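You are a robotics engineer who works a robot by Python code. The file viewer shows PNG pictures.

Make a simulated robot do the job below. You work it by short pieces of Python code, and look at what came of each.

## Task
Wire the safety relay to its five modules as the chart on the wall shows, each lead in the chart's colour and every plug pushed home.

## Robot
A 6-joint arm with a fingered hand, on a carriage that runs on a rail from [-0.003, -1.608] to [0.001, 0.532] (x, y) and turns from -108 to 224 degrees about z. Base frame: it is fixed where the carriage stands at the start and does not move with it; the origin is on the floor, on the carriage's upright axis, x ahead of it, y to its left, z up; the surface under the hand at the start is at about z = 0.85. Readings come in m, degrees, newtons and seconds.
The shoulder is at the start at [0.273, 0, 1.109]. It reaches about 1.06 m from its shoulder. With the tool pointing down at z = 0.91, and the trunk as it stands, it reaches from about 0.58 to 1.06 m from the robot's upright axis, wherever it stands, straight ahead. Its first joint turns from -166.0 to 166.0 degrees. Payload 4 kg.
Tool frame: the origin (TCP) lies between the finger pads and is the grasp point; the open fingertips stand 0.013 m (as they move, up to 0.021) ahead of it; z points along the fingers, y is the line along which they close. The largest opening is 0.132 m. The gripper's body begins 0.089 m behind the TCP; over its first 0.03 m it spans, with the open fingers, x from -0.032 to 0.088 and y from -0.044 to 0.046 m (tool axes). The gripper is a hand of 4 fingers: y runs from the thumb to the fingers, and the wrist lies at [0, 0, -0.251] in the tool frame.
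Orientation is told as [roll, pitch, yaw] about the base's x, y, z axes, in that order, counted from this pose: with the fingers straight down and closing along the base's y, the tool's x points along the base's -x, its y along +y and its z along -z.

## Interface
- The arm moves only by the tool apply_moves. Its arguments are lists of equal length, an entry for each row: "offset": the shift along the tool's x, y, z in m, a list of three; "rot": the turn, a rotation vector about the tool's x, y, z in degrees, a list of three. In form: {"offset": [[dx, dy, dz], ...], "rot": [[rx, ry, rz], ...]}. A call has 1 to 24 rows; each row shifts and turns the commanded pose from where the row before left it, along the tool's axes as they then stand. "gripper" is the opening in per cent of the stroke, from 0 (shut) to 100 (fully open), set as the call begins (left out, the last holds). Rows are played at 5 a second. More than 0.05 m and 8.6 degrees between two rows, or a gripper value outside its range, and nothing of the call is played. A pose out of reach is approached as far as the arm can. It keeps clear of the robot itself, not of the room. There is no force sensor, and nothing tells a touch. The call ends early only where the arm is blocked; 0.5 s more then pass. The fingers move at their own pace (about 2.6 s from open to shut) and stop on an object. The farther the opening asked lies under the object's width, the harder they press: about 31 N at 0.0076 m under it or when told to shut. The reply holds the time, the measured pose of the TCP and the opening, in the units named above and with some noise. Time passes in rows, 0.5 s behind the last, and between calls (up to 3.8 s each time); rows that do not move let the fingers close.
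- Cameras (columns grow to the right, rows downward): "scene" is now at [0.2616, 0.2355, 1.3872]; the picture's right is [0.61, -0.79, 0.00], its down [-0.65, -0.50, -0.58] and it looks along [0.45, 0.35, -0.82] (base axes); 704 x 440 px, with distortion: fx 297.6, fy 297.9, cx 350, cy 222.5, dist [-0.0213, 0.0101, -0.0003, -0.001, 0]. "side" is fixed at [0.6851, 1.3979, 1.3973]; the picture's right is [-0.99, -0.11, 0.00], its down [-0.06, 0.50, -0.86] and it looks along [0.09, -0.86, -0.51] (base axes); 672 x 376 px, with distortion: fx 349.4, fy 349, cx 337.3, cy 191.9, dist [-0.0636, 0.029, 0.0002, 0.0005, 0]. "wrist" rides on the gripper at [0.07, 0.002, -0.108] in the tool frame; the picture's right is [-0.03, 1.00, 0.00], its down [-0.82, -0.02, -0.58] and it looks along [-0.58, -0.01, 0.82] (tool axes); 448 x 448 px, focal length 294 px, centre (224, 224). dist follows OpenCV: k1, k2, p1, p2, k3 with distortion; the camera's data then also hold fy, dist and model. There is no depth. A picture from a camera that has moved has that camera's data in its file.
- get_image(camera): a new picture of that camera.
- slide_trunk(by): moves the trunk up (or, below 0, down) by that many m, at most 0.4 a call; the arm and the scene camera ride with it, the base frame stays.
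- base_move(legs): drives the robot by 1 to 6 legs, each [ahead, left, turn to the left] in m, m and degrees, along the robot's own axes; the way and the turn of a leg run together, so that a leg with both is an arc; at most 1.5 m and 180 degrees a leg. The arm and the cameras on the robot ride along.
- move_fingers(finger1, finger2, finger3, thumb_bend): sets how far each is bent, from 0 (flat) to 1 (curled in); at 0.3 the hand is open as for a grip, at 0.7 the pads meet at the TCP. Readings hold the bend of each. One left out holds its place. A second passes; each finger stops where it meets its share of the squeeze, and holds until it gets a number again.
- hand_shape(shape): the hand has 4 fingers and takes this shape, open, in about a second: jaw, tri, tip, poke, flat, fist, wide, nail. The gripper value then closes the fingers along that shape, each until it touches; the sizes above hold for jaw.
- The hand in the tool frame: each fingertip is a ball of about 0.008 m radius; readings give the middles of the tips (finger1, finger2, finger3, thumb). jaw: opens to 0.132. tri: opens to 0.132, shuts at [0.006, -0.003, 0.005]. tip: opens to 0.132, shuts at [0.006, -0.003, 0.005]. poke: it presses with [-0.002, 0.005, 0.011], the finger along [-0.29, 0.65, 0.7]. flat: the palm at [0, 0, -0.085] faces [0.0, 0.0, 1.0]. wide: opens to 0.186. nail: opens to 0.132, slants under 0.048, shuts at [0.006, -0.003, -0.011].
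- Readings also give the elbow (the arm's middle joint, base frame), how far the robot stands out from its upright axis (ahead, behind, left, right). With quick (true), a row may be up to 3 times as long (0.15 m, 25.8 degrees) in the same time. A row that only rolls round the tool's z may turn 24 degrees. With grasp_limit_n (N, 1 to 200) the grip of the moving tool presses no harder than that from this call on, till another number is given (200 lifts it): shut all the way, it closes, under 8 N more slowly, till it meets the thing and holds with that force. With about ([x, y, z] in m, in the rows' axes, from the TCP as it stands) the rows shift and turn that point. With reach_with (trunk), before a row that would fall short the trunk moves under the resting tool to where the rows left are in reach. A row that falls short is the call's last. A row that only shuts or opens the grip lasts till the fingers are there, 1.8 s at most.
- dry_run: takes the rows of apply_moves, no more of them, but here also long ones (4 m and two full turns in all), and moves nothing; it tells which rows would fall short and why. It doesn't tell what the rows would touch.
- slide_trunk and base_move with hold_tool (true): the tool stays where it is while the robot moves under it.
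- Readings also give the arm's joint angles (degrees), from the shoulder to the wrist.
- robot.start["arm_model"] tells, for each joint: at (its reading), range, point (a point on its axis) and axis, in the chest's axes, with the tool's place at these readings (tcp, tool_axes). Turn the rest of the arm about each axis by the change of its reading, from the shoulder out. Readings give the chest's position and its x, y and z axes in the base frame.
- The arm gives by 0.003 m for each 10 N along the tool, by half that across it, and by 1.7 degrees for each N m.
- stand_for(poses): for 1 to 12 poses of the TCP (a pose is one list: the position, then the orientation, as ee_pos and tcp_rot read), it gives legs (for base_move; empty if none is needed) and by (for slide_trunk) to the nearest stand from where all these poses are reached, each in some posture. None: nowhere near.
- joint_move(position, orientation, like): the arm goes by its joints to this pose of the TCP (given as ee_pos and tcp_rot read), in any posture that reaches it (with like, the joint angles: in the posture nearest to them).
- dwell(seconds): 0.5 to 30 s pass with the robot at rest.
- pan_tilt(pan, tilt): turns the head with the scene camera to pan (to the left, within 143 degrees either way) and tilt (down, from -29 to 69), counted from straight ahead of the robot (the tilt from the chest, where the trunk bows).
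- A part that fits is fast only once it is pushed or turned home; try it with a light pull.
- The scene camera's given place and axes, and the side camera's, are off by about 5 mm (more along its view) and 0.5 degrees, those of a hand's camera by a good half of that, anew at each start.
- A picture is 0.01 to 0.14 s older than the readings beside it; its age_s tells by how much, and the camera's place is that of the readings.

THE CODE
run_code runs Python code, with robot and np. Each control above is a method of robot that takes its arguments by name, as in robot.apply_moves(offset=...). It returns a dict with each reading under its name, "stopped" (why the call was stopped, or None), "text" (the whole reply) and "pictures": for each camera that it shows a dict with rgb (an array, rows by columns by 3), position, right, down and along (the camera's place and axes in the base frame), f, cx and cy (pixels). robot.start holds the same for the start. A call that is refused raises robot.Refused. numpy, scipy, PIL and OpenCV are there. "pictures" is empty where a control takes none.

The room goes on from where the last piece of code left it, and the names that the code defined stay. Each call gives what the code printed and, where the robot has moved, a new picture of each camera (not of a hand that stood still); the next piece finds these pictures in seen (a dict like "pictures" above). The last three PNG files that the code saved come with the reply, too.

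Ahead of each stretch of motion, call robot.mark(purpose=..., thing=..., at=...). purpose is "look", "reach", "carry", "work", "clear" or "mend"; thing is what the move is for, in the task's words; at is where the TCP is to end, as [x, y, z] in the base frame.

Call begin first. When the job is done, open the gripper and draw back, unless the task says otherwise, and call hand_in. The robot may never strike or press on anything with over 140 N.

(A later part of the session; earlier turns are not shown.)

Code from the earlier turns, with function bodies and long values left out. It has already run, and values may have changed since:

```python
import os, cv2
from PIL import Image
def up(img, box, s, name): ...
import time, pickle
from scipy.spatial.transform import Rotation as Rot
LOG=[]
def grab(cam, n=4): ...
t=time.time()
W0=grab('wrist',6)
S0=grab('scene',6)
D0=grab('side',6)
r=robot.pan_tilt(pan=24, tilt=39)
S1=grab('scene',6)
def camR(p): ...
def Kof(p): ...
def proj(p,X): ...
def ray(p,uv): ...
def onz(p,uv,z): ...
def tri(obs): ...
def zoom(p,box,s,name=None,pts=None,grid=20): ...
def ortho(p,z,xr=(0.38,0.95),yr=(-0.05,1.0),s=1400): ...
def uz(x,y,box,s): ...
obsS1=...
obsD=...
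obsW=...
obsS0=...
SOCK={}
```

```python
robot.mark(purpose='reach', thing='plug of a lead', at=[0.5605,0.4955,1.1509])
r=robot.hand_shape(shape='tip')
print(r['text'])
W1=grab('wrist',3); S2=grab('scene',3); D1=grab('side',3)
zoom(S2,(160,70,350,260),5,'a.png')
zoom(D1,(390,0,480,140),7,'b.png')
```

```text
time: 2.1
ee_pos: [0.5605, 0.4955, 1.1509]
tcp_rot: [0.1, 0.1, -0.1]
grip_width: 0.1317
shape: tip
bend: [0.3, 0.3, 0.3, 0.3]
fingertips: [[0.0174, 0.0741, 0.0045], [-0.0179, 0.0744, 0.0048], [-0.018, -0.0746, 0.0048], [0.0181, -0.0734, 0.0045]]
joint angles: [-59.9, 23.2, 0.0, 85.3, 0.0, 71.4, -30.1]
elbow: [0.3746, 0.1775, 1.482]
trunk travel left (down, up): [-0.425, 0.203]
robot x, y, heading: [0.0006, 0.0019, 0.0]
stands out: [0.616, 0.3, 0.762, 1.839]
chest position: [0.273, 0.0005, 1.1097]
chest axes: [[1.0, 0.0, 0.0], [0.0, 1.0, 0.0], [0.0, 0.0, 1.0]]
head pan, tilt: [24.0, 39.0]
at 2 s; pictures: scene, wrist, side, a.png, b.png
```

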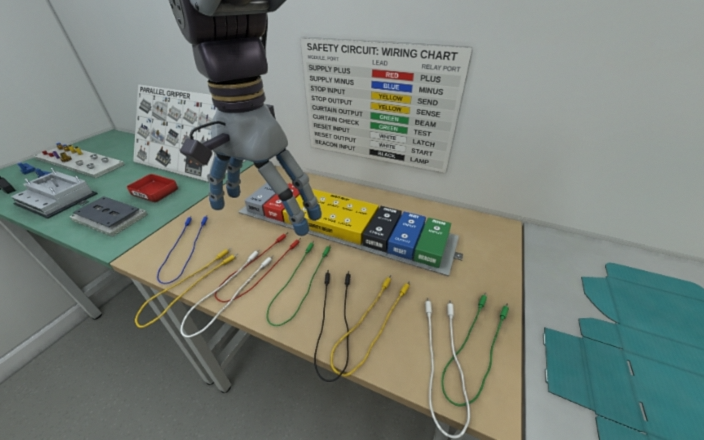

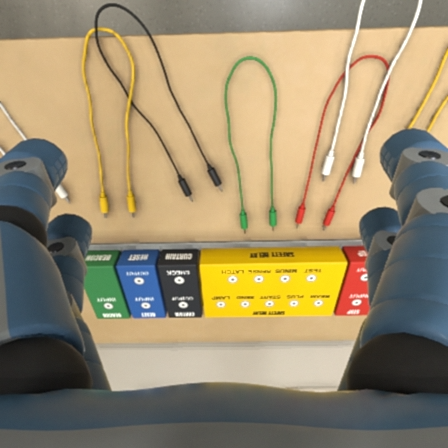

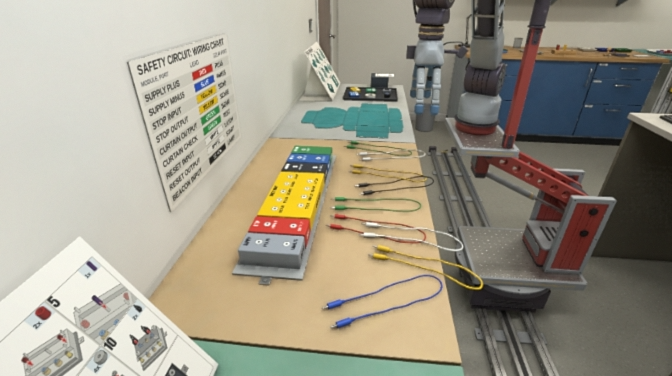

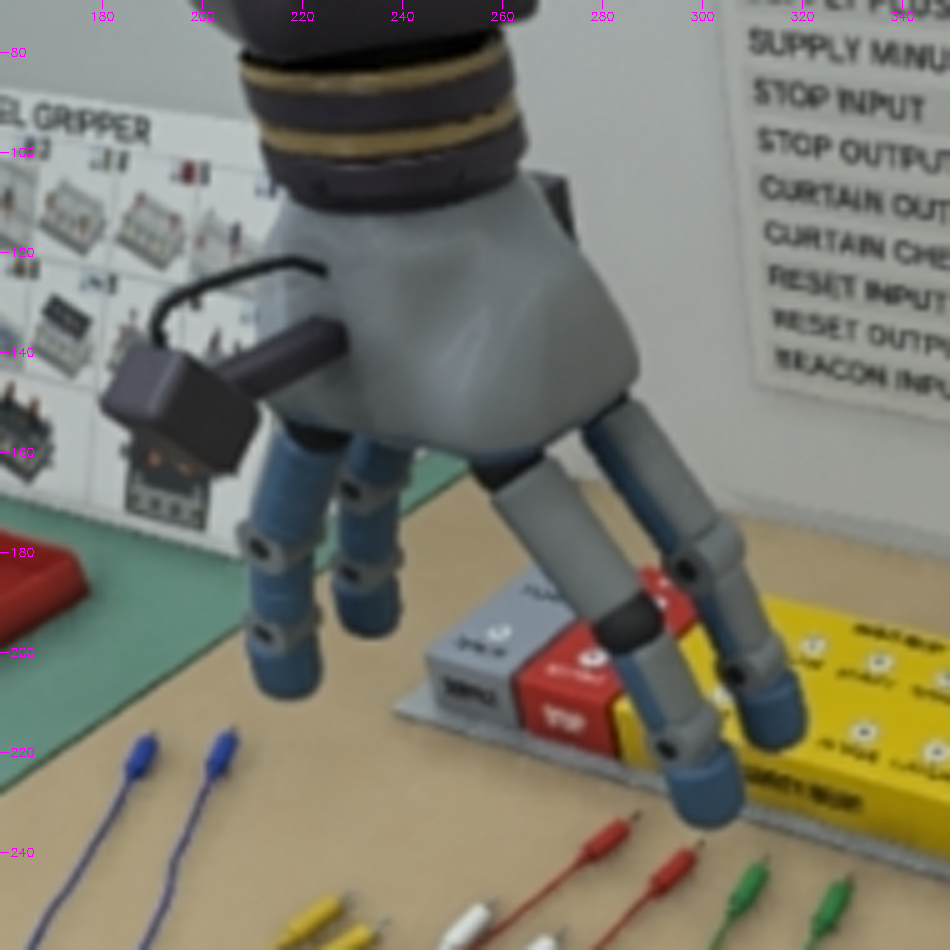

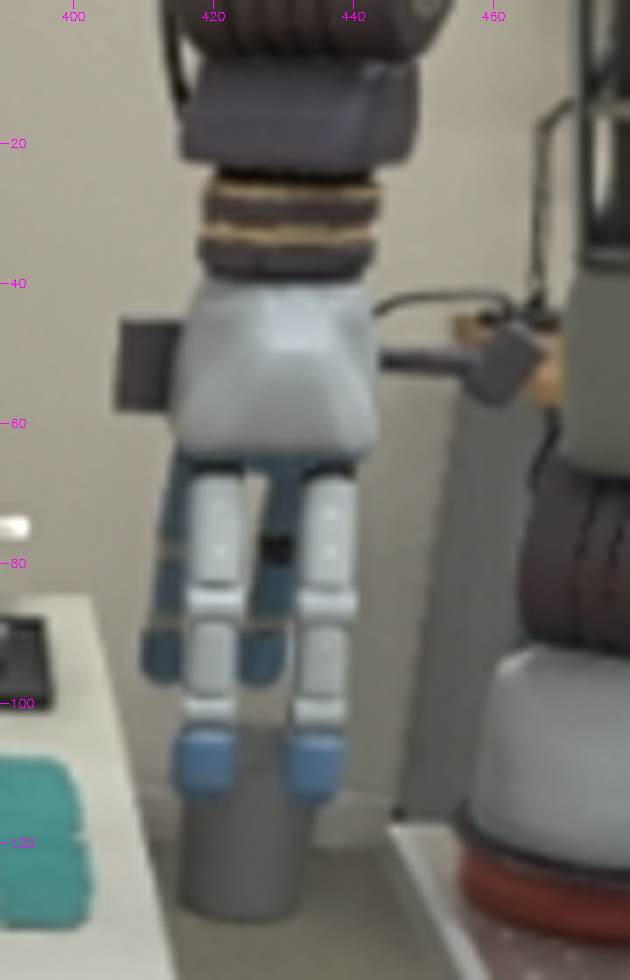

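```python
from scipy.optimize import least_squares
from scipy.spatial.transform import Slerp
np.set_printoptions(precision=4,suppress=True,linewidth=170)
R0=np.diag([-1.,1,-1])
def rpy2R(a): return Rot.from_euler('xyz',a,degrees=True).as_matrix()@R0
def R2rpy(R): return Rot.from_matrix(R@R0).as_euler('xyz',degrees=True)
def Rx(a): return Rot.from_euler('x',a,degrees=True).as_matrix()
def Ry(a): return Rot.from_euler('y',a,degrees=True).as_matrix()
def Rz(a): return Rot.from_euler('z',a,degrees=True).as_matrix()
AM=robot.start['arm_model']; AT=np.array(AM['at']); RNG=np.array(AM['range'])
PT=np.array(AM['point']); AX=np.array(AM['axis']); JI=[0,1,3,4,5,6]
def rotm(ax,deg):
    ax=ax/np.linalg.norm(ax); a=np.radians(deg); K=np.array([[0,-ax[2],ax[1]],[ax[2],0,-ax[0]],[-ax[1],ax[0],0]])
    return np.eye(3)+np.sin(a)*K+(1-np.cos(a))*K@K
def fk(q,chest,full=False):
    cp,cR=chest; R=cR.copy(); t=np.array(cp,float); pts=[];axs=[]
    for i in JI:
        pts.append(R@PT[i]+t); axs.append(R@AX[i]/np.linalg.norm(AX[i]))
        Ri=rotm(AX[i],q[i]-AT[i]); t=t+R@(PT[i]-Ri@PT[i]); R=R@Ri
    p=R@np.array(AM['tcp'])+t; Rt=R@np.array(AM['tool_axes']).T
    return (p,Rt,np.array(pts),np.array(axs)) if full else (p,Rt)
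def ik(p,R,q0,chest,it=40):
    q=np.array(q0,float)
    for _ in range(it):
        pp,RR,pts,axs=fk(q,chest,True)
        e=np.r_[p-pp,0.3*Rot.from_matrix(R@RR.T).as_rotvec()]
        if np.linalg.norm(e)<1e-5: break
        J=np.r_[np.cross(axs,pp-pts).T,0.3*axs.T]
        dq=np.degrees(J.T@np.linalg.solve(J@J.T+1e-5*np.eye(6),e)); m=np.abs(dq).max()
        if m>15: dq*=15/m
        q[JI]+=dq
    return q,np.linalg.norm(e)
def margin(q): return min(min(q[i]-RNG[i,0],RNG[i,1]-q[i]) for i in JI)
def chest_of(r): return np.array(r['chest position']),np.array(r['chest axes']).T
def chest_at(y,h,z): return np.array([0.273*np.cos(np.radians(h)),y+0.273*np.sin(np.radians(h)),z]),Rz(h)
ST={'r':r,'p':np.array([0.5605,0.4955,1.1509]),'R':rpy2R([0,0,0])}
print(fk(np.array(r['joint angles']),chest_of(r)))
def rows_for(poses,p0=None,R0_=None):
    p=ST['p'] if p0 is None else p0; R=ST['R'] if R0_ is None else R0_
    off=[];rot=[]
    for pp,RR in poses:
        off.append((R.T@(pp-p)).tolist()); rot.append(np.degrees(Rot.from_matrix(R.T@RR).as_rotvec()).tolist()); p,R=pp,RR
    return off,rot
def seg(p0,Ra,p1,Rb,step=0.03,ang=7.5,n=None,ease=False):
    rv=Rot.from_matrix(Ra.T@Rb).as_rotvec()
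    k=1.5 if ease else 1
    if n is None: n=int(max(1,np.ceil(k*np.linalg.norm(p1-p0)/step),np.ceil(k*np.degrees(np.linalg.norm(rv))/ang)))
    out=[]
    for i in range(1,n+1):
        s=i/n
        if ease: s=s*s*(3-2*s)
        out.append((p0+(p1-p0)*s,Ra@Rot.from_rotvec(rv*s).as_matrix()))
    return out
def show(r):
    pm=np.array(r['ee_pos']); Rm=rpy2R(r['tcp_rot'])
    print('t',r['time'],'stopped',r['stopped'],'pos',pm,'err mm',np.round((pm-ST['p'])*1e3,1),'rot err',np.round(np.degrees(Rot.from_matrix(Rm@ST['R'].T).as_rotvec()),2),'w',r['grip_width'],'bend',r['bend'])
    print('   tips',r['fingertips'],'q',r['joint angles'],'chest',r['chest position'])
def play(poses,verbose=True,**kw):
    for i in range(0,len(poses),24):
        ch=poses[i:i+24]; off,rot=rows_for(ch)
        r=robot.apply_moves(offset=off,rot=rot,**kw); kw.pop('gripper',None)
        ST['r']=r
        if r['stopped']:
            print('STOPPED',r['text']); ST['p']=np.array(r['ee_pos']); ST['R']=rpy2R(r['tcp_rot']); return r
        ST['p'],ST['R']=ch[-1]
    if verbose: show(r)
    return r
def jpath(poses,q0=None,chest=None):
    q=np.array(ST['r']['joint angles']) if q0 is None else q0; chest=chest_of(ST['r']) if chest is None else chest
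    Q=[];E=[]
    for p,R in poses:
        q,e=ik(p,R,q,chest); Q.append(q.copy());E.append(e)
    return np.array(Q),np.array(E)
# wall, table height, loop overhang
for nm,a,b in [('blue1 tip',(S1,None),None)]: pass
zoom(S1,(120,200,330,350),5,'a.png'); zoom(D0,(380,190,500,310),8,'b.png')
print('wall foot',onz(S1,[[520,222],[400,192]],0.85), onz(D0,[[152,297],[267,139]],0.85))
```

```text
(array([0.5606, 0.4967, 1.151 ]), array([[-1.    ,  0.0001,  0.0008],
       [ 0.0001,  1.    ,  0.0016],
       [-0.0008,  0.0016, -1.    ]]))
wall foot [[1.1253 0.0399 0.85  ]
 [1.1353 0.4184 0.85  ]] [[1.1219 0.941  0.85  ]
 [1.1278 0.0658 0.85  ]]
at 2 s; pictures: a.png, b.png
```

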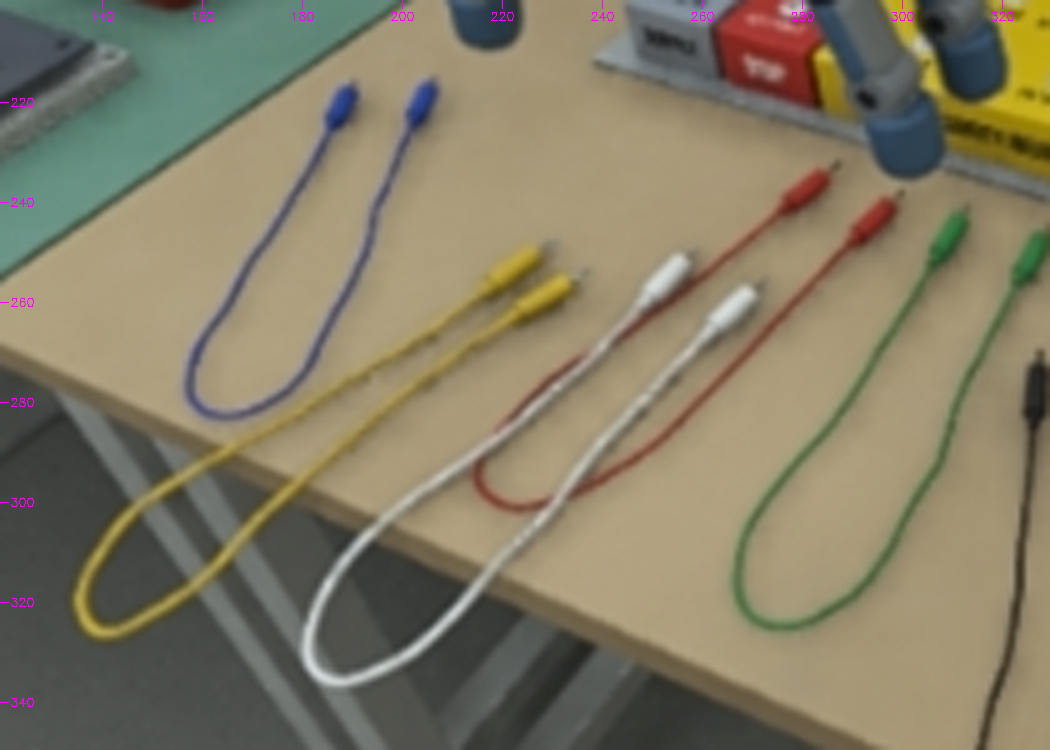

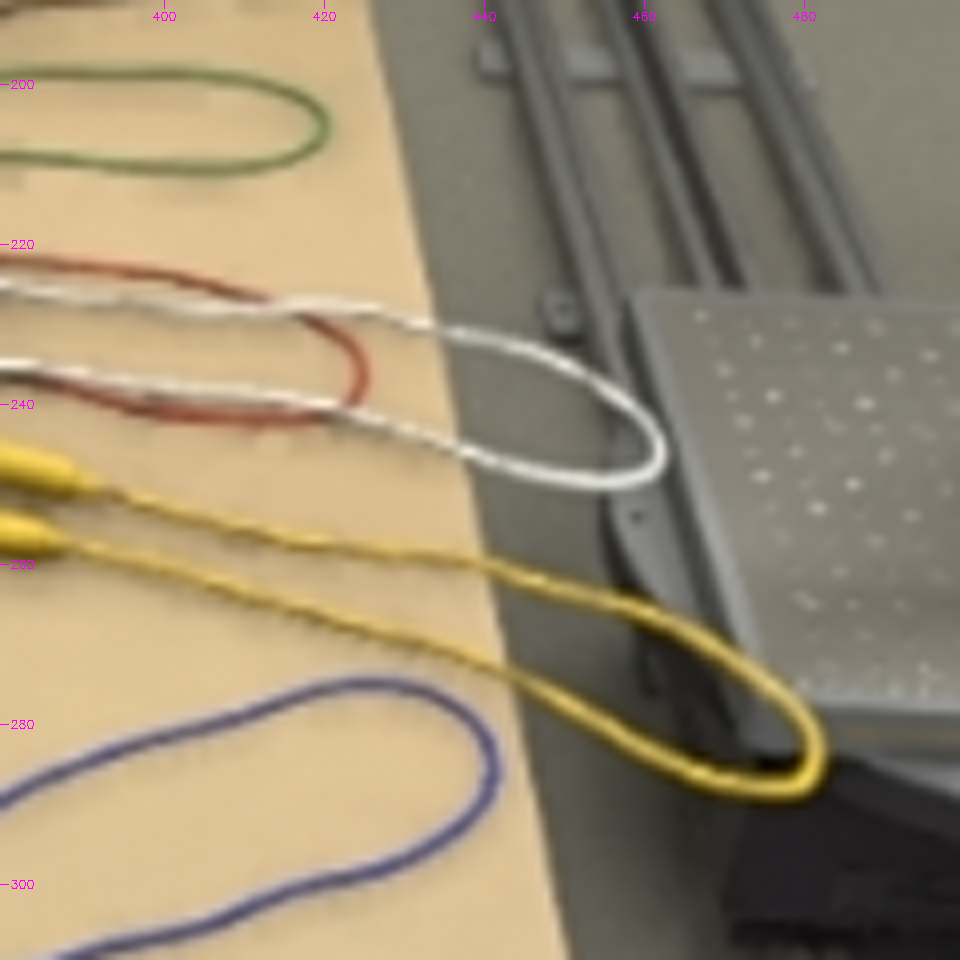

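```python
tgt=np.array([0.68,0.53,1.05])
robot.mark(purpose='reach', thing='green lead, first plug', at=tgt.tolist())
r=play(seg(ST['p'],ST['R'],tgt,ST['R'],step=0.025,ease=True),gripper=25)
W2=grab('wrist',3); S3=grab('scene',3); D2=grab('side',3)
u=proj(S3,tgt)[0]; zoom(S3,(u[0]-70,u[1]-90,u[0]+70,u[1]+40),7,'a.png')
u=proj(D2,tgt)[0]; zoom(D2,(u[0]-50,u[1]-90,u[0]+60,u[1]+30),7,'b.png')
zoom(W2,(0,0,448,448),2,'c.png',grid=50)
```

```text
t 4.5 stopped None pos [0.6799 0.5305 1.0506] err mm [-0.1  0.5  0.6] rot err [ 0.1  0.1 -0.1] w 0.0321 bend [0.61, 0.61, 0.61, 0.6]
   tips [[0.0176, 0.0233, 0.0045], [-0.0179, 0.0236, 0.0048], [-0.0184, -0.0229, 0.0051], [0.0179, -0.0237, 0.0045]] q [-52.5, 40.4, 0.0, 71.7, 0.0, 67.9, -37.5] chest [0.273, 0.0005, 1.1097]
at 5 s; pictures: scene, wrist, side, a.png, b.png, c.png
```

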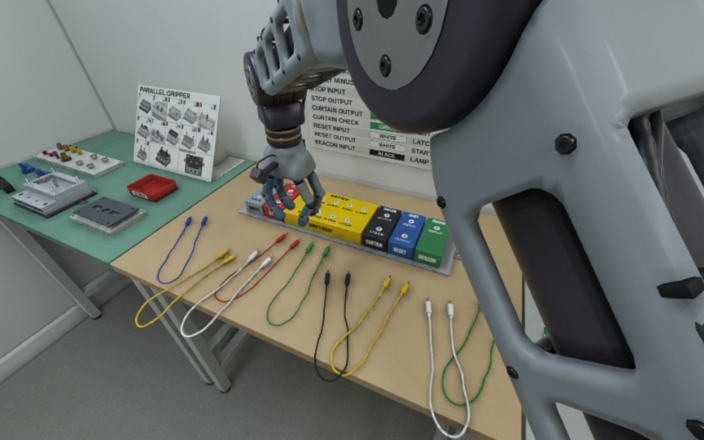

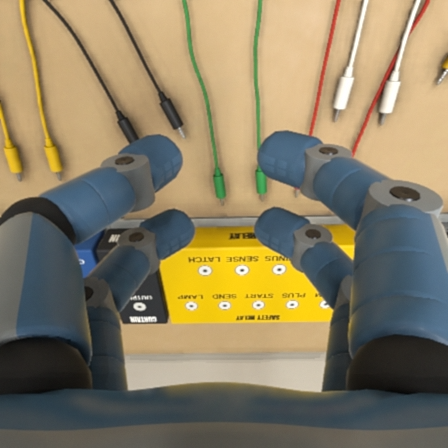

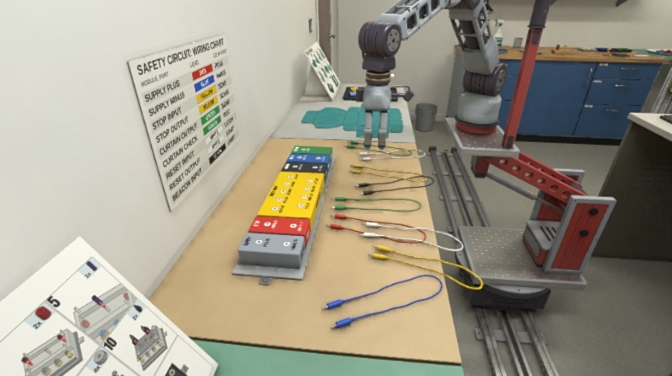

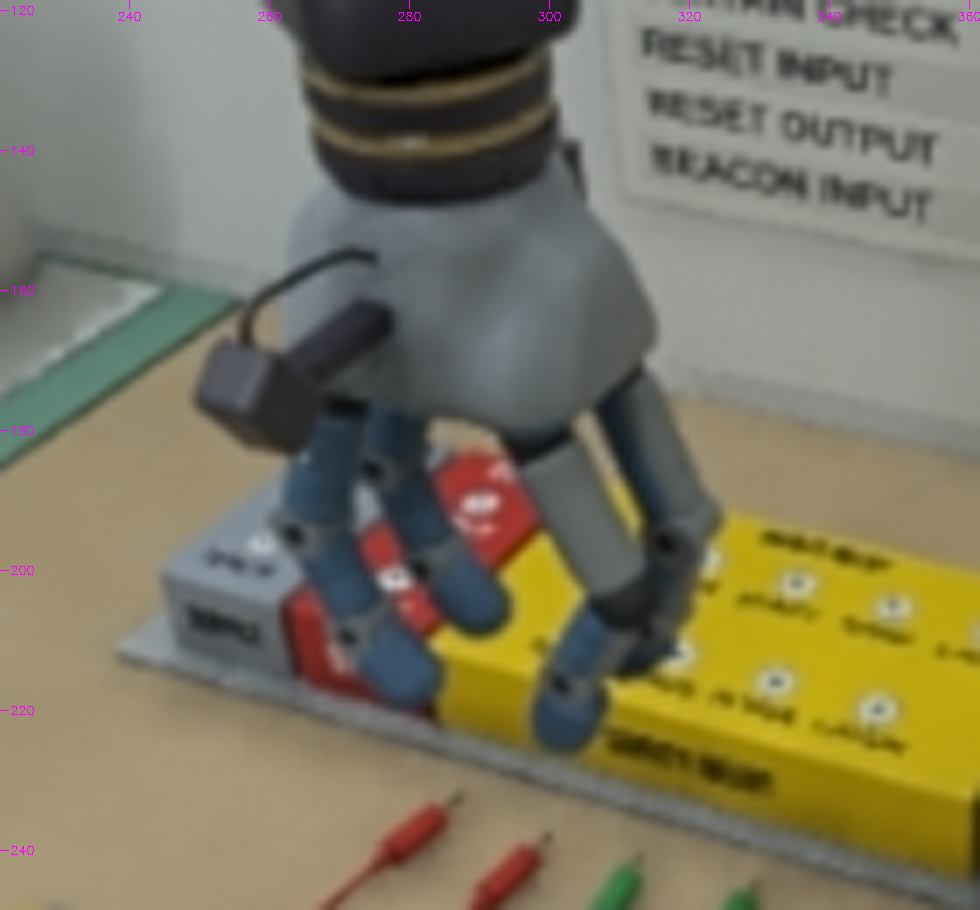

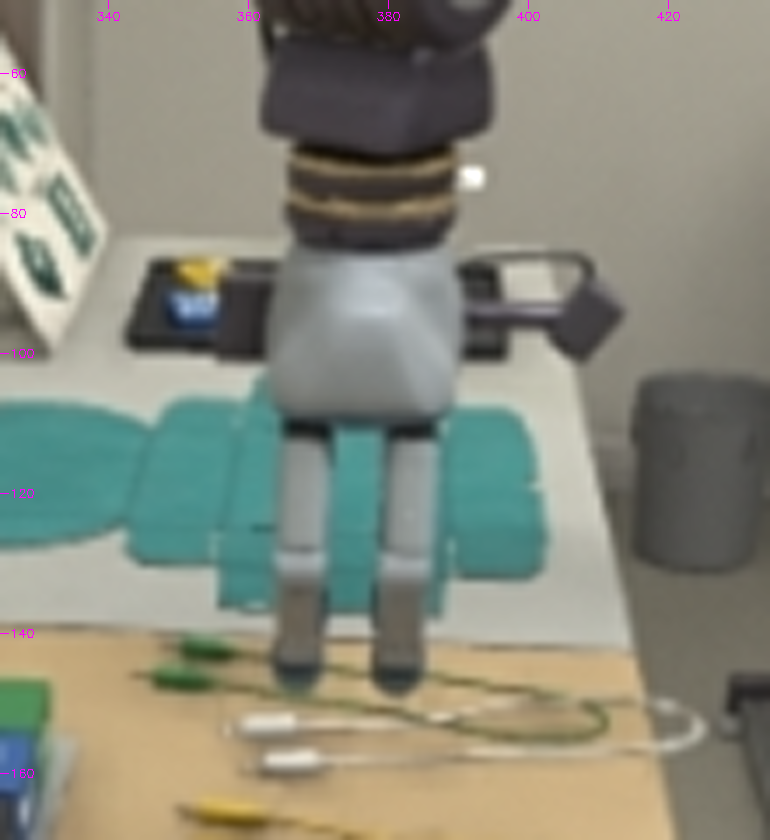

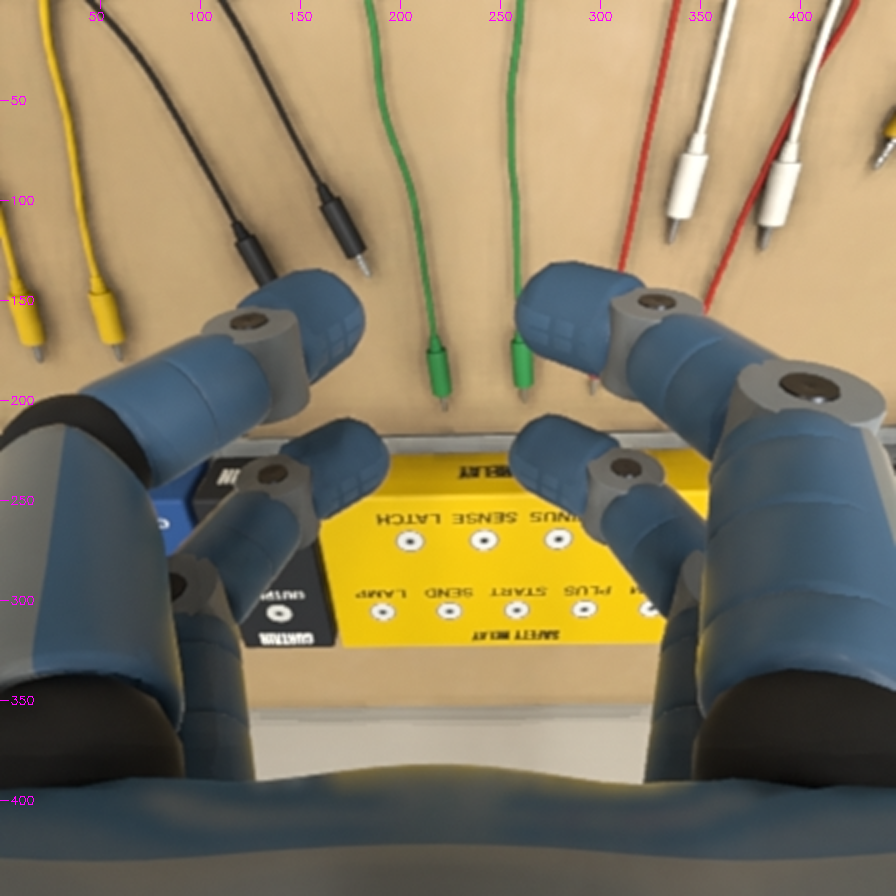

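```python
robot.mark(purpose='reach', thing='green lead, first plug', at=[0.68,0.53,1.05])
r=robot.move_fingers(finger1=0.0, thumb_bend=0.0); ST['r']=r
print(r['text'])
W3=grab('wrist',3); S4=grab('scene',3); D3=grab('side',3)
u=proj(S4,tgt)[0]; zoom(S4,(u[0]-70,u[1]-90,u[0]+70,u[1]+40),7,'a.png')
zoom(W3,(0,0,448,448),2,'c.png',grid=50)
```

```text
time: 5.8
ee_pos: [0.6797, 0.5304, 1.0505]
tcp_rot: [0.1, 0.1, -0.1]
grip_width: 0.1572
shape: fingers
bend: [0.21, 0.6, 0.6, 0.34]
fingertips: [[0.018, 0.0843, -0.0027], [-0.0178, 0.0236, 0.0054], [-0.018, -0.0245, 0.0051], [0.0186, -0.0882, -0.0032]]
joint angles: [-52.5, 40.4, 0.0, 71.8, 0.0, 67.8, -37.5]
elbow: [0.4593, 0.2414, 1.4059]
trunk travel left (down, up): [-0.425, 0.203]
robot x, y, heading: [0.0006, 0.0019, 0.0]
stands out: [0.738, 0.3, 0.762, 1.839]
chest position: [0.273, 0.0005, 1.1097]
chest axes: [[1.0, 0.0, 0.0], [0.0, 1.0, 0.0], [0.0, 0.0, 1.0]]
head pan, tilt: [24.0, 39.0]
at 6 s; pictures: scene, wrist, side, a.png, c.png
```

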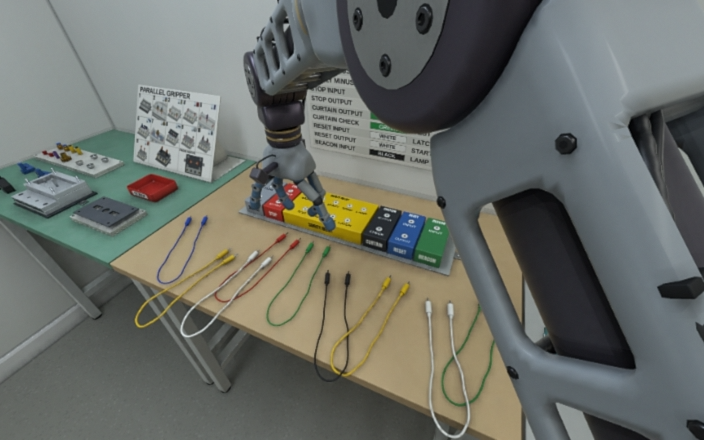

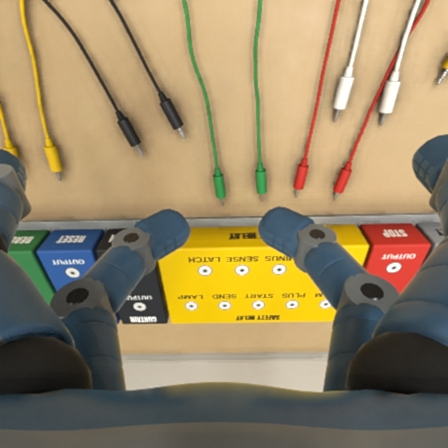

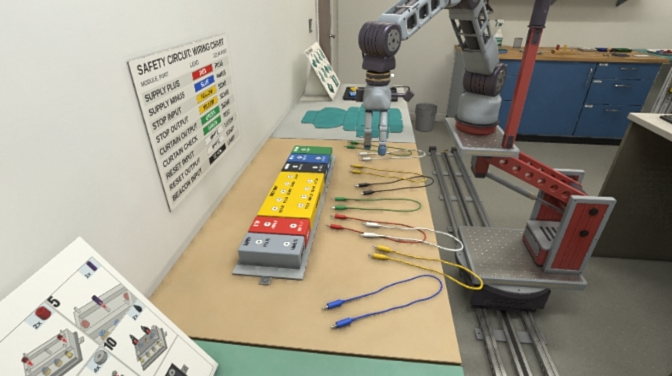

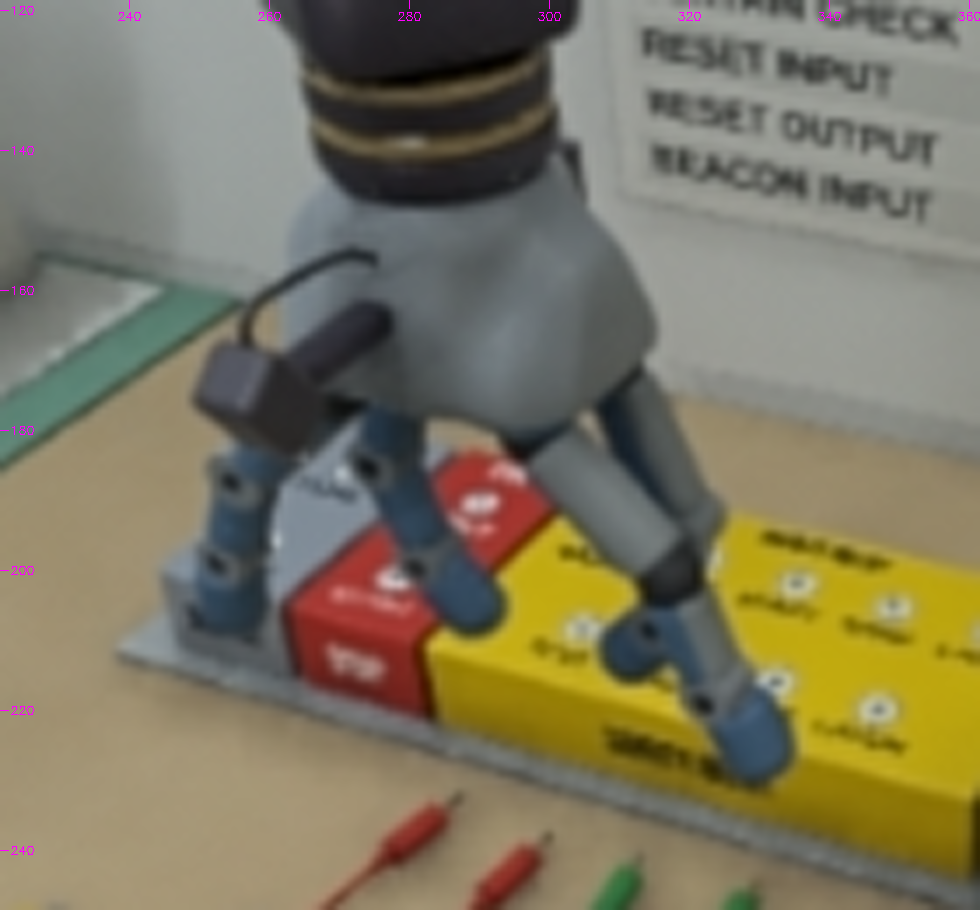

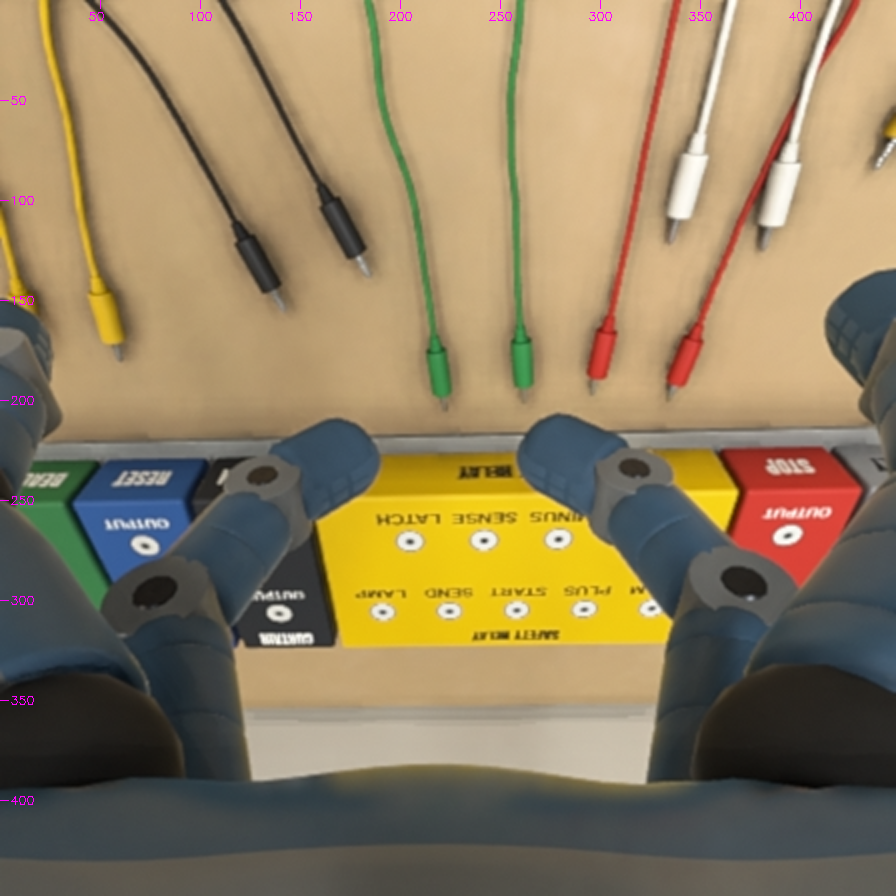

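```python
r=robot.dwell(seconds=0.5); ST['r']=r
print(r['text'])
```

```text
time: 6.3
ee_pos: [0.6797, 0.5305, 1.0506]
tcp_rot: [0.1, 0.1, -0.1]
grip_width: 0.1802
shape: fingers
bend: [0.1, 0.6, 0.6, 0.24]
fingertips: [[0.0184, 0.0951, -0.0066], [-0.0178, 0.0236, 0.0054], [-0.018, -0.0245, 0.0051], [0.0188, -0.101, -0.0115]]
joint angles: [-52.5, 40.4, 0.0, 71.7, 0.0, 67.8, -37.5]
elbow: [0.4593, 0.2414, 1.4059]
trunk travel left (down, up): [-0.425, 0.203]
robot x, y, heading: [0.0006, 0.0019, 0.0]
stands out: [0.738, 0.3, 0.762, 1.839]
chest position: [0.273, 0.0005, 1.1097]
chest axes: [[1.0, 0.0, 0.0], [0.0, 1.0, 0.0], [0.0, 0.0, 1.0]]
head pan, tilt: [24.0, 39.0]
at 6 s; pictures: scene, wrist, side
```

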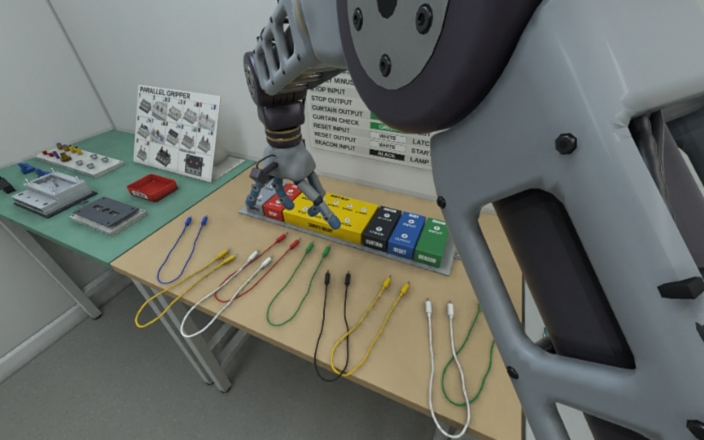

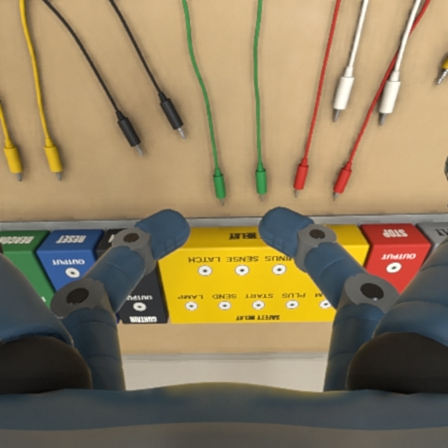

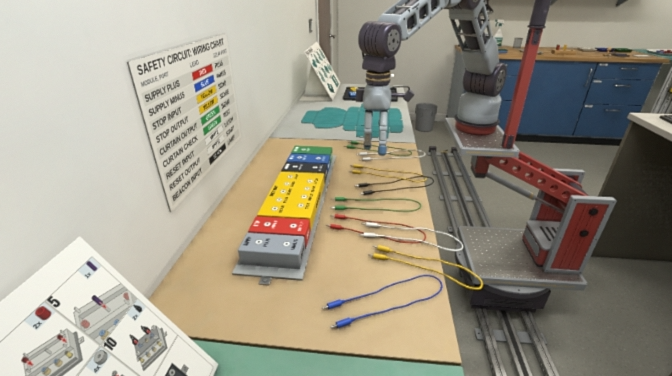

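```python
W4=grab('wrist',6)
Image.fromarray(ortho(W4,0.898,xr=(0.82,0.98),yr=(0.44,0.68),s=5000)).save('a.png')
Image.fromarray(ortho(W4,0.856,xr=(0.64,0.82),yr=(0.42,0.70),s=5000)).save('b.png')
print(tri([(S0,(412,373)),(D0,(465,147))]))
```

```text
(array([0.3639, 0.2088, 0.9131]), [array([-3.7,  2.8]), array([-1.8, -0.7])])
at 6 s; pictures: a.png, b.png
```

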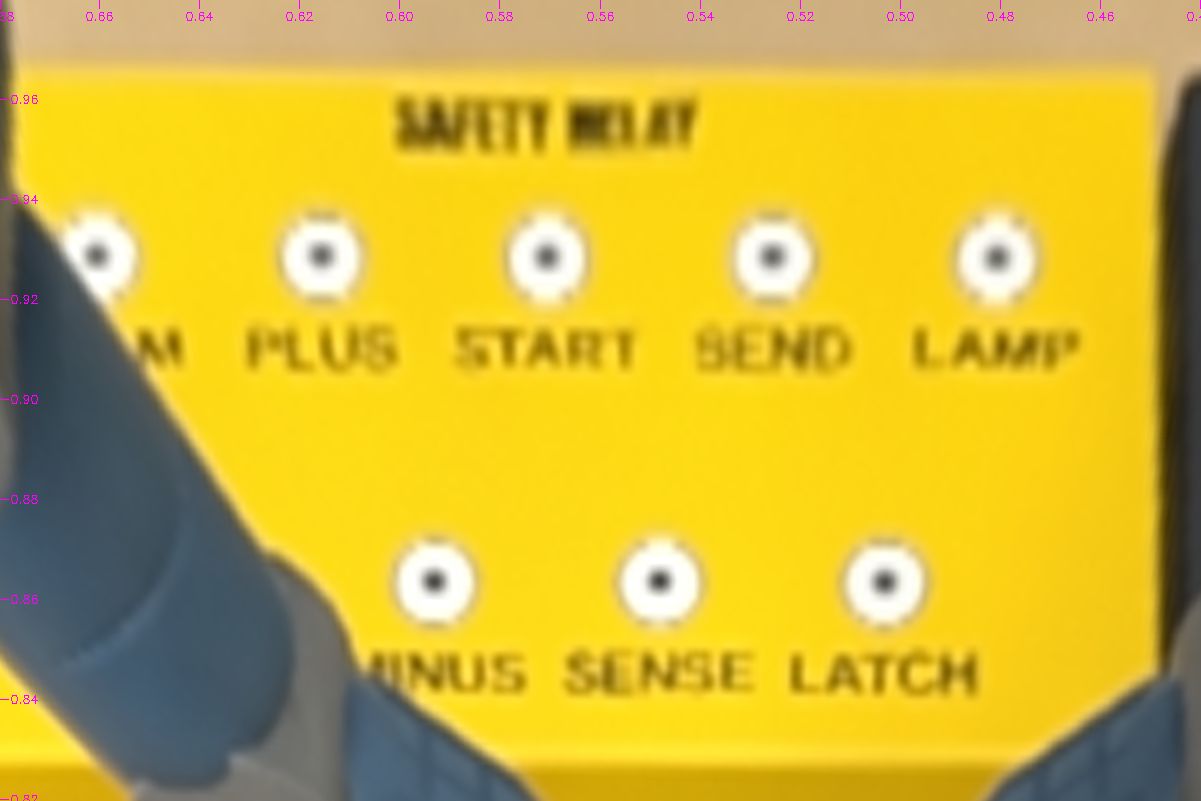

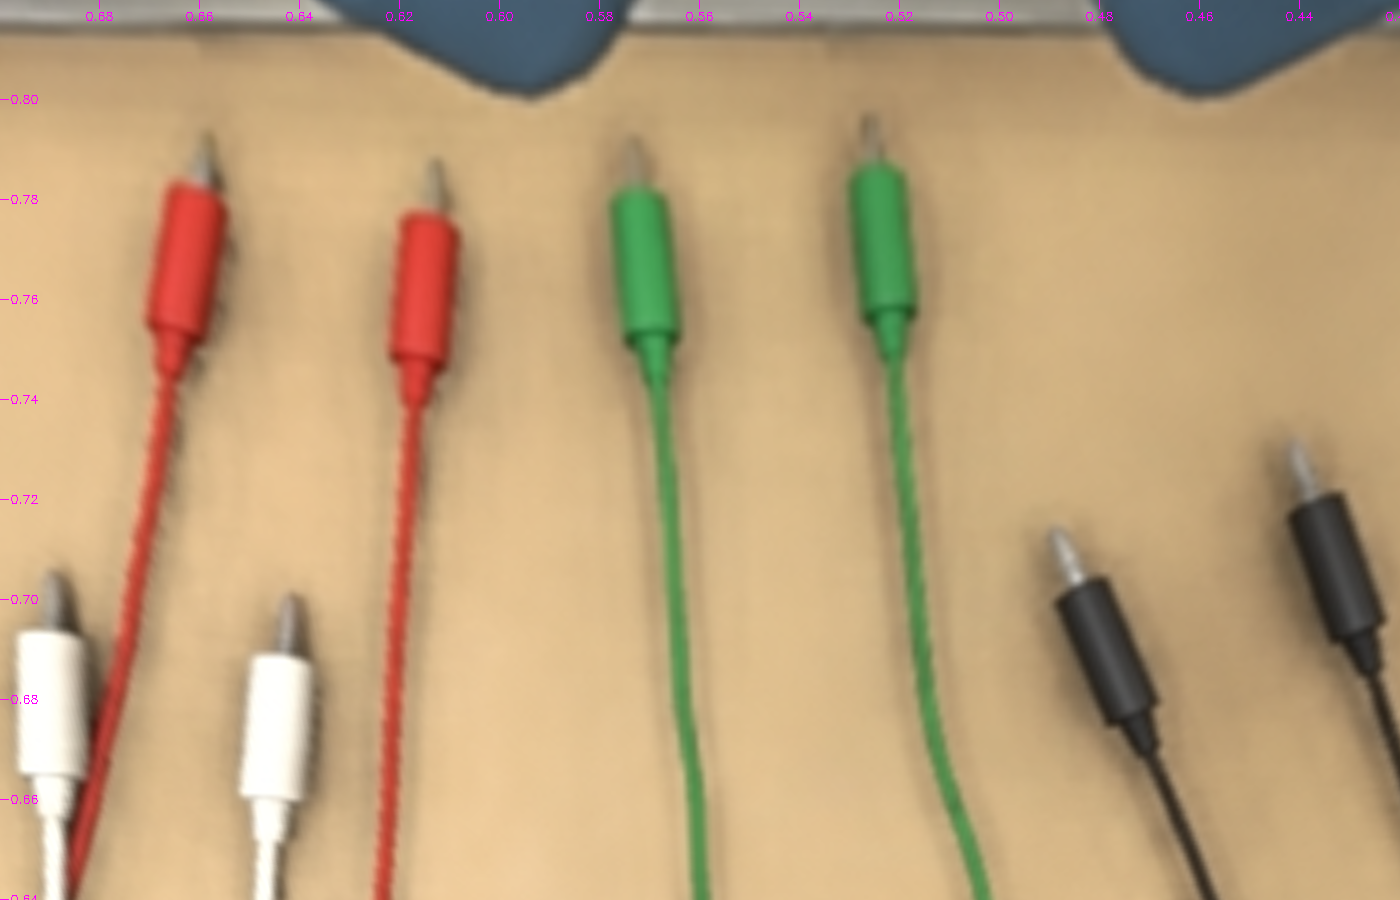

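```python
from scipy import ndimage
def patch(p,C,half=0.016,s=5000):
    g=np.arange(-half,half+1e-9,1/s); Y,X=np.meshgrid(-g,-g)
    uv=proj(p,np.c_[X.ravel()+C[0],Y.ravel()+C[1],np.full(X.size,C[2])]).astype(np.float32)
    return cv2.remap(p['rgb'],uv[:,0].reshape(X.shape),uv[:,1].reshape(X.shape),cv2.INTER_CUBIC),X,Y,uv
def find_ring(p,C,half=0.017):
    im,X,Y,uv=patch(p,C,half)
    if uv.min()<1 or uv[:,0].max()>p['rgb'].shape[1]-2 or uv[:,1].max()>p['rgb'].shape[0]-2: return None
    g=im.astype(np.float32)@np.array([0.3,0.59,0.11],np.float32); m=im.min(2).astype(np.float32)
    t=np.arange(-50,51)/5000; rr=np.hypot(*np.meshgrid(t,t))
    T=ndimage.gaussian_filter(((rr<0.008)&(rr>0.0024)).astype(np.float32),3)
    c=cv2.matchTemplate(m,T,cv2.TM_CCOEFF_NORMED); i,j=np.unravel_index(c.argmax(),c.shape); sc=c.max()
    x,y=X[i+50,j+50],Y[i+50,j+50]
    # hole centroid from luminance
    for _ in range(3):
        d=np.hypot(X-x,Y-y); ref=np.median(g[(d>0.0045)&(d<0.006)]); w=np.clip(ref-g,0,None)*(d<0.0045); w=np.clip(w-0.25*w.max(),0,None)
        if w.sum()<=0: return None
        x,y=(w*X).sum()/w.sum(),(w*Y).sum()/w.sum()
    ringc=np.array([X[i+50,j+50],Y[i+50,j+50]])
    Xw=np.array([C[0]+x,C[1]+y,C[2]])
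    return dict(X=Xw,uv=proj(p,Xw)[0],score=sc,dring=(np.array([x,y])-ringc)*1e3,ring=np.r_[C[:2]+ringc,C[2]])
for nm,p in (('W0',W0),('W4',W4)):
    for k,C in SOCK.items():
        f=find_ring(p,np.r_[C[:2]+[-0.002,0.003],0.898])
        if f and f['score']>0.6: print(nm,k,f['X'],round(f['score'],2),np.round(f['dring'],2))
PC=np.array([-0.018,0,0.005]); TH=70.
def Rpick(az,th=TH):   # pin points to azimuth az, camera on top
    s,c=np.sin(np.radians(th)),np.cos(np.radians(th))
    z=np.array([s,0,-c]); x=np.array([c,0,s]); return Rz(az)@np.c_[x,np.cross(z,x),z]
def Rins(psi,th=TH): return Rz(psi)@Ry(90)@Rpick(0,th)
def tcp(P,R,pc=None): return np.array(P)-R@(PC if pc is None else pc)
def ik_all(p,R,chest):
    az=np.degrees(np.arctan2(*(chest[1].T@(p-0.251*R[:,2]-chest[0]))[[1,0]])); out=[]
    for j5 in (-140,-50,50,140):
        for j6 in (-60,60):
            for j7 in (-100,20,130):
                q,e=ik(p,R,[-az,30,0,90,j5,j6,j7],chest,60)
                q[[4,6]]=(q[[4,6]]+180)%360-180
                if e<1e-4 and q[3]>0 and not any(np.abs(q-o).max()<1 for o in out): out.append(q)
    return out
for ys in (0.2,0.33):
    ch=chest_at(ys,0,1.11); print('ys',ys)
    for nm,P,R in [('pick',(0.763,0.52,0.858),Rpick(3)),('ins -120',(0.932,0.405,0.92),Rins(-120)),('ins -150',(0.932,0.405,0.92),Rins(-150)),('ins 120',(0.932,0.656,0.92),Rins(120)),('ins 150',(0.932,0.656,0.92),Rins(150))]:
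        print(nm,[np.round(q).astype(int).tolist() for q in ik_all(tcp(P,R),R,ch)])
```

```text
W0 stop_in [0.9281 0.7292 0.898 ] 0.93 [0.52 0.22]
W0 stop_out [0.8619 0.7346 0.898 ] 0.76 [-1.29  6.58]
W0 BEAM [0.9273 0.6592 0.898 ] 0.91 [-0.05  0.18]
W0 PLUS [0.9275 0.6142 0.898 ] 0.9 [0.24 0.11]
W0 START [0.9274 0.5692 0.898 ] 0.91 [0.71 0.08]
W0 SEND [0.927  0.5243 0.898 ] 0.9 [0.25 0.07]
W0 LAMP [0.9269 0.4794 0.898 ] 0.91 [ 0.33 -0.1 ]
W0 TEST [0.8626 0.6369 0.898 ] 0.93 [0.21 0.06]
W0 MINUS [0.8628 0.5919 0.898 ] 0.92 [0.21 0.03]
W0 SENSE [0.8624 0.5469 0.898 ] 0.93 [0.29 0.08]
W0 LATCH [0.8624 0.5019 0.898 ] 0.92 [ 0.42 -0.03]
W0 cur_out [0.9264 0.4096 0.898 ] 0.93 [ 0.19 -0.03]
W0 cur_check [0.8618 0.4097 0.898 ] 0.94 [ 0.08 -0.04]
W0 res_in [0.9263 0.34   0.898 ] 0.94 [ 0.29 -0.07]
W0 res_out [0.8617 0.34   0.898 ] 0.95 [ 0.18 -0.12]
W0 bea_in [0.9258 0.2702 0.898 ] 0.94 [ 0.24 -0.15]
W4 stop_out [0.8641 0.7311 0.898 ] 0.97 [0.29 0.24]
W4 BEAM [0.9289 0.6607 0.898 ] 0.87 [-0.26  0.5 ]
W4 PLUS [0.929  0.6158 0.898 ] 0.95 [0.32 0.09]
W4 START [0.9287 0.5706 0.898 ] 0.94 [0.25 0.13]
W4 SEND [0.9288 0.5256 0.898 ] 0.95 [ 0.43 -0.1 ]
W4 LAMP [0.9285 0.4806 0.898 ] 0.94 [ 0.29 -0.07]
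W4 MINUS [0.8638 0.5932 0.898 ] 0.97 [0.2  0.19]
W4 SENSE [0.8639 0.5481 0.898 ] 0.96 [0.32 0.14]
W4 LATCH [0.8636 0.5031 0.898 ] 0.96 [ 0.23 -0.04]
W4 cur_out [0.9283 0.4107 0.898 ] 0.96 [ 0.33 -0.17]
W4 res_out [0.8634 0.3409 0.898 ] 0.97 [ 0.3  -0.22]
ys 0.2
pick [[-50, 52, 0, 128, -133, 70, -90], [-50, 52, 0, 128, 47, -70, 90]]
ins -120 [[-11, 44, 0, 91, -153, -35, 20], [-11, 44, 0, 91, 27, 35, -160]]
ins -150 [[-15, 41, 0, 97, -167, -23, 64], [-15, 41, 0, 97, 13, 23, -116]]
ins 120 []
ins 150 [[-42, 64, 0, 48, 159, -63, 171], [-42, 64, 0, 48, -21, 63, -9]]
ys 0.33
pick [[-35, 52, 0, 141, -150, 82, -83], [-35, 52, 0, 141, 30, -82, 97]]
ins -120 [[1, 42, 0, 93, -151, -38, 6], [1, 42, 0, 93, 29, 38, -174]]
ins -150 [[-2, 39, 0, 101, -157, -24, 43], [-2, 39, 0, 101, 23, 24, -137]]
ins 120 [[-34, 59, 0, 59, 158, -66, -166], [-34, 59, 0, 59, -22, 66, 14]]
ins 150 [[-34, 51, 0, 75, 155, -47, 169], [-34, 51, 0, 75, -25, 47, -11]]
at 6 s; pictures: none, as the robot has not moved
```

```python
robot.mark(purpose='reach', thing='green lead, first plug', at=[0.75,0.52,0.91])
r=robot.move_fingers(finger1=0.55, thumb_bend=0.55, finger2=0.63, finger3=0.63); print(r['fingertips'],r['bend'])
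r=robot.base_move(legs=[[0,0.2,0]],hold_tool=True); ST['r']=r
print(r['text'])
def ik_pos(P,q,chest,pc):
    q=np.array(q,float)
    for _ in range(50):
        pp,RR,pts,axs=fk(q,chest,True); x=pp+RR@pc; e=P-x
        if np.linalg.norm(e)<1e-6: break
        J=np.cross(axs[:3],x-pts[:3]).T; dq=np.degrees(J.T@np.linalg.solve(J@J.T+1e-6*np.eye(3),e)); m=np.abs(dq).max()
        q[[0,1,3]]+=dq*min(1,10/m)
    return q
def bez(Ps,s):
    Ps=[np.array(p,float) for p in Ps]
    while len(Ps)>1: Ps=[a+(b-a)*s for a,b in zip(Ps[:-1],Ps[1:])]
    return Ps[0]
def resample(dense,step=0.03,ang=7.5,Q=None,jstep=14):
    # even pace with soft start and stop
    d=[0]
    for i in range(1,len(dense)):
        a,b=dense[i-1],dense[i]
        v=max(np.linalg.norm(b[0]-a[0])/step,np.degrees(Rot.from_matrix(a[1].T@b[1]).magnitude())/ang)
        if Q is not None: v=max(v,np.abs(Q[i]-Q[i-1]).max()/jstep)
        d.append(d[-1]+v+1e-9)
    d=np.array(d); L=d[-1]
    n=int(np.ceil(L+1.5)); w=np.ones(n)
    if n>=4: w[0]=0.45;w[-1]=0.35;w[-2]=0.75
    t=np.cumsum(w)/w.sum()*L
    sl=Slerp(d,Rot.from_matrix([x[1] for x in dense])); Pd=np.array([x[0] for x in dense])
    t=np.clip(t,0,L)
    return [(np.array([np.interp(x,d,Pd[:,k]) for k in range(3)]),sl(x).as_matrix()) for x in t]
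def cpath(Ps,Ra,Rb,s0=0.,s1=1.,n=100,pc=None):
    # pinch point along a Bezier curve, orientation slerped between s0 and s1
    rv=Rot.from_matrix(Ra.T@Rb).as_rotvec(); out=[]
    for s in np.linspace(0,1,n+1):
        u=np.clip((s-s0)/(s1-s0),0,1); R=Ra@Rot.from_rotvec(rv*u).as_matrix()
        out.append((tcp(bez(Ps,s),R,pc),R))
    return out
def pinch(): return ST['p']+ST['R']@PC
def report(poses):
    Q,E=jpath(poses); ch=chest_of(ST['r'])
    W=np.array([p-0.251*R[:,2] for p,R in poses])
    print(len(poses),'rows; max ik err',E.max().round(5),'min margin',min(margin(q) for q in Q).round(1),'min|j6|',np.abs(Q[:,5]).min().round(1),'max dq',np.abs(np.diff(np.r_[[ST['r']['joint angles']],Q],axis=0)).max(0).round(0),'q end',Q[-1].round(0))
    print('  wrist x',W[:,0].min().round(3),W[:,0].max().round(3),'z min',W[:,2].min().round(3),'j1 min',Q[:,0].min().round(0))
    return Q
Rp=Rpick(4); Ppre=np.array([0.745,0.520,0.90])
# orientation route: reverse of pitch-and-yaw
def rpath(Ps,fR,n=100,pc=None): return [(tcp(bez(Ps,s),fR(s),pc),fR(s)) for s in np.linspace(0,1,n+1)]
print(np.degrees(Rot.from_matrix(ST['R'].T@Rp).as_rotvec()))
def slerp_dir(Ra,Rb,sign):
    rv=Rot.from_matrix(Rb@Ra.T).as_rotvec()
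    if np.sign(rv[2])!=sign: a=np.linalg.norm(rv); rv=rv*(a-2*np.pi)/a
    return lambda u: Rot.from_rotvec(rv*u).as_matrix()@Ra
f=slerp_dir(ST['R'],Rp,+1)
dense=rpath([pinch(),[0.74,0.50,1.05],[0.73,0.52,0.97],Ppre],lambda s:f(min(1,s/0.9)))
Qd,_=jpath(dense); poses=resample(dense,Q=Qd,ang=8.2); Q=report(poses); print(Q.round(0))
off,rot=rows_for(poses); print(robot.dry_run(offset=off[:24],rot=rot[:24])['text'])
```

```text
[[0.0185, 0.0478, 0.0094], [-0.0181, 0.0193, 0.0054], [-0.0174, -0.0209, 0.0055], [0.0185, -0.0325, 0.0052]] [0.45, 0.63, 0.63, 0.55]
time: 12.2
ee_pos: [0.6778, 0.5335, 1.0505]
tcp_rot: [0.0, 0.0, 0.4]
grip_width: 0.0514
shape: fingers
bend: [0.55, 0.63, 0.63, 0.55]
fingertips: [[0.0178, 0.0329, 0.0053], [-0.0181, 0.0193, 0.0054], [-0.0174, -0.0209, 0.0055], [0.0185, -0.0325, 0.0052]]
joint angles: [-39.1, 21.8, 0.0, 103.8, 0.0, 54.3, -50.9]
elbow: [0.4258, 0.3252, 1.4876]
trunk travel left (down, up): [-0.425, 0.203]
robot x, y, heading: [0.0007, 0.1983, 0.3]
stands out: [0.742, 0.3, 0.562, 2.039]
chest position: [0.2729, 0.2016, 1.1095]
chest axes: [[1.0, 0.0043, -0.0001], [-0.0043, 1.0, 0.0], [0.0001, 0.0, 1.0]]
head pan, tilt: [24.0, 39.0]
[-101.3442    3.539   144.7345]
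25 rows; max ik err 1e-05 min margin 14.0 min|j6| 55.9 max dq [2. 2. 0. 3. 8. 3. 3.] q end [ -52.   45.    0.  132. -132.   69.  -92.]
  wrist x 0.506 0.683 z min 1.004 j1 min -57.0
[[ -39.   22.    0.  103.   -2.   56.  -52.]
 [ -40.   24.    0.  101.   -6.   59.  -56.]
 [ -41.   25.    0.   99.  -11.   62.  -59.]
 [ -43.   26.    0.   98.  -15.   64.  -62.]
 [ -44.   28.    0.   98.  -20.   66.  -65.]
 [ -46.   29.    0.   98.  -24.   67.  -68.]
 [ -47.   30.    0.   98.  -29.   68.  -71.]
 [ -48.   31.    0.   99.  -33.   68.  -74.]
 [ -50.   31.    0.  100.  -38.   68.  -77.]
 [ -51.   32.    0.  101.  -43.   68.  -79.]
 [ -52.   33.    0.  103.  -48.   67.  -81.]
 [ -54.   33.    0.  105.  -53.   67.  -83.]
 [ -55.   34.    0.  108.  -59.   66.  -85.]
 [ -55.   35.    0.  110.  -65.   65.  -86.]
 [ -56.   35.    0.  113.  -71.   64.  -87.]
 [ -57.   36.    0.  116.  -77.   64.  -87.]
 [ -57.   37.    0.  118.  -83.   63.  -88.]
 [ -57.   37.    0.  121.  -90.   63.  -88.]
 [ -57.   38.    0.  124.  -97.   63.  -88.]
 [ -56.   39.    0.  126. -105.   64.  -89.]
 [ -56.   40.    0.  129. -112.   65.  -90.]
 [ -54.   41.    0.  131. -120.   66.  -91.]
 [ -53.   42.    0.  133. -128.   67.  -93.]
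 [ -52.   44.    0.  133. -131.   68.  -93.]
 [ -52.   45.    0.  132. -132.   69.  -92.]]
every row is in reach
fingertips at the last pose, as now bent (base frame): [[0.756, 0.491, 0.944], [0.742, 0.504, 0.91], [0.74, 0.543, 0.91], [0.751, 0.557, 0.944]]
at 12 s; pictures: scene, wrist, side
```

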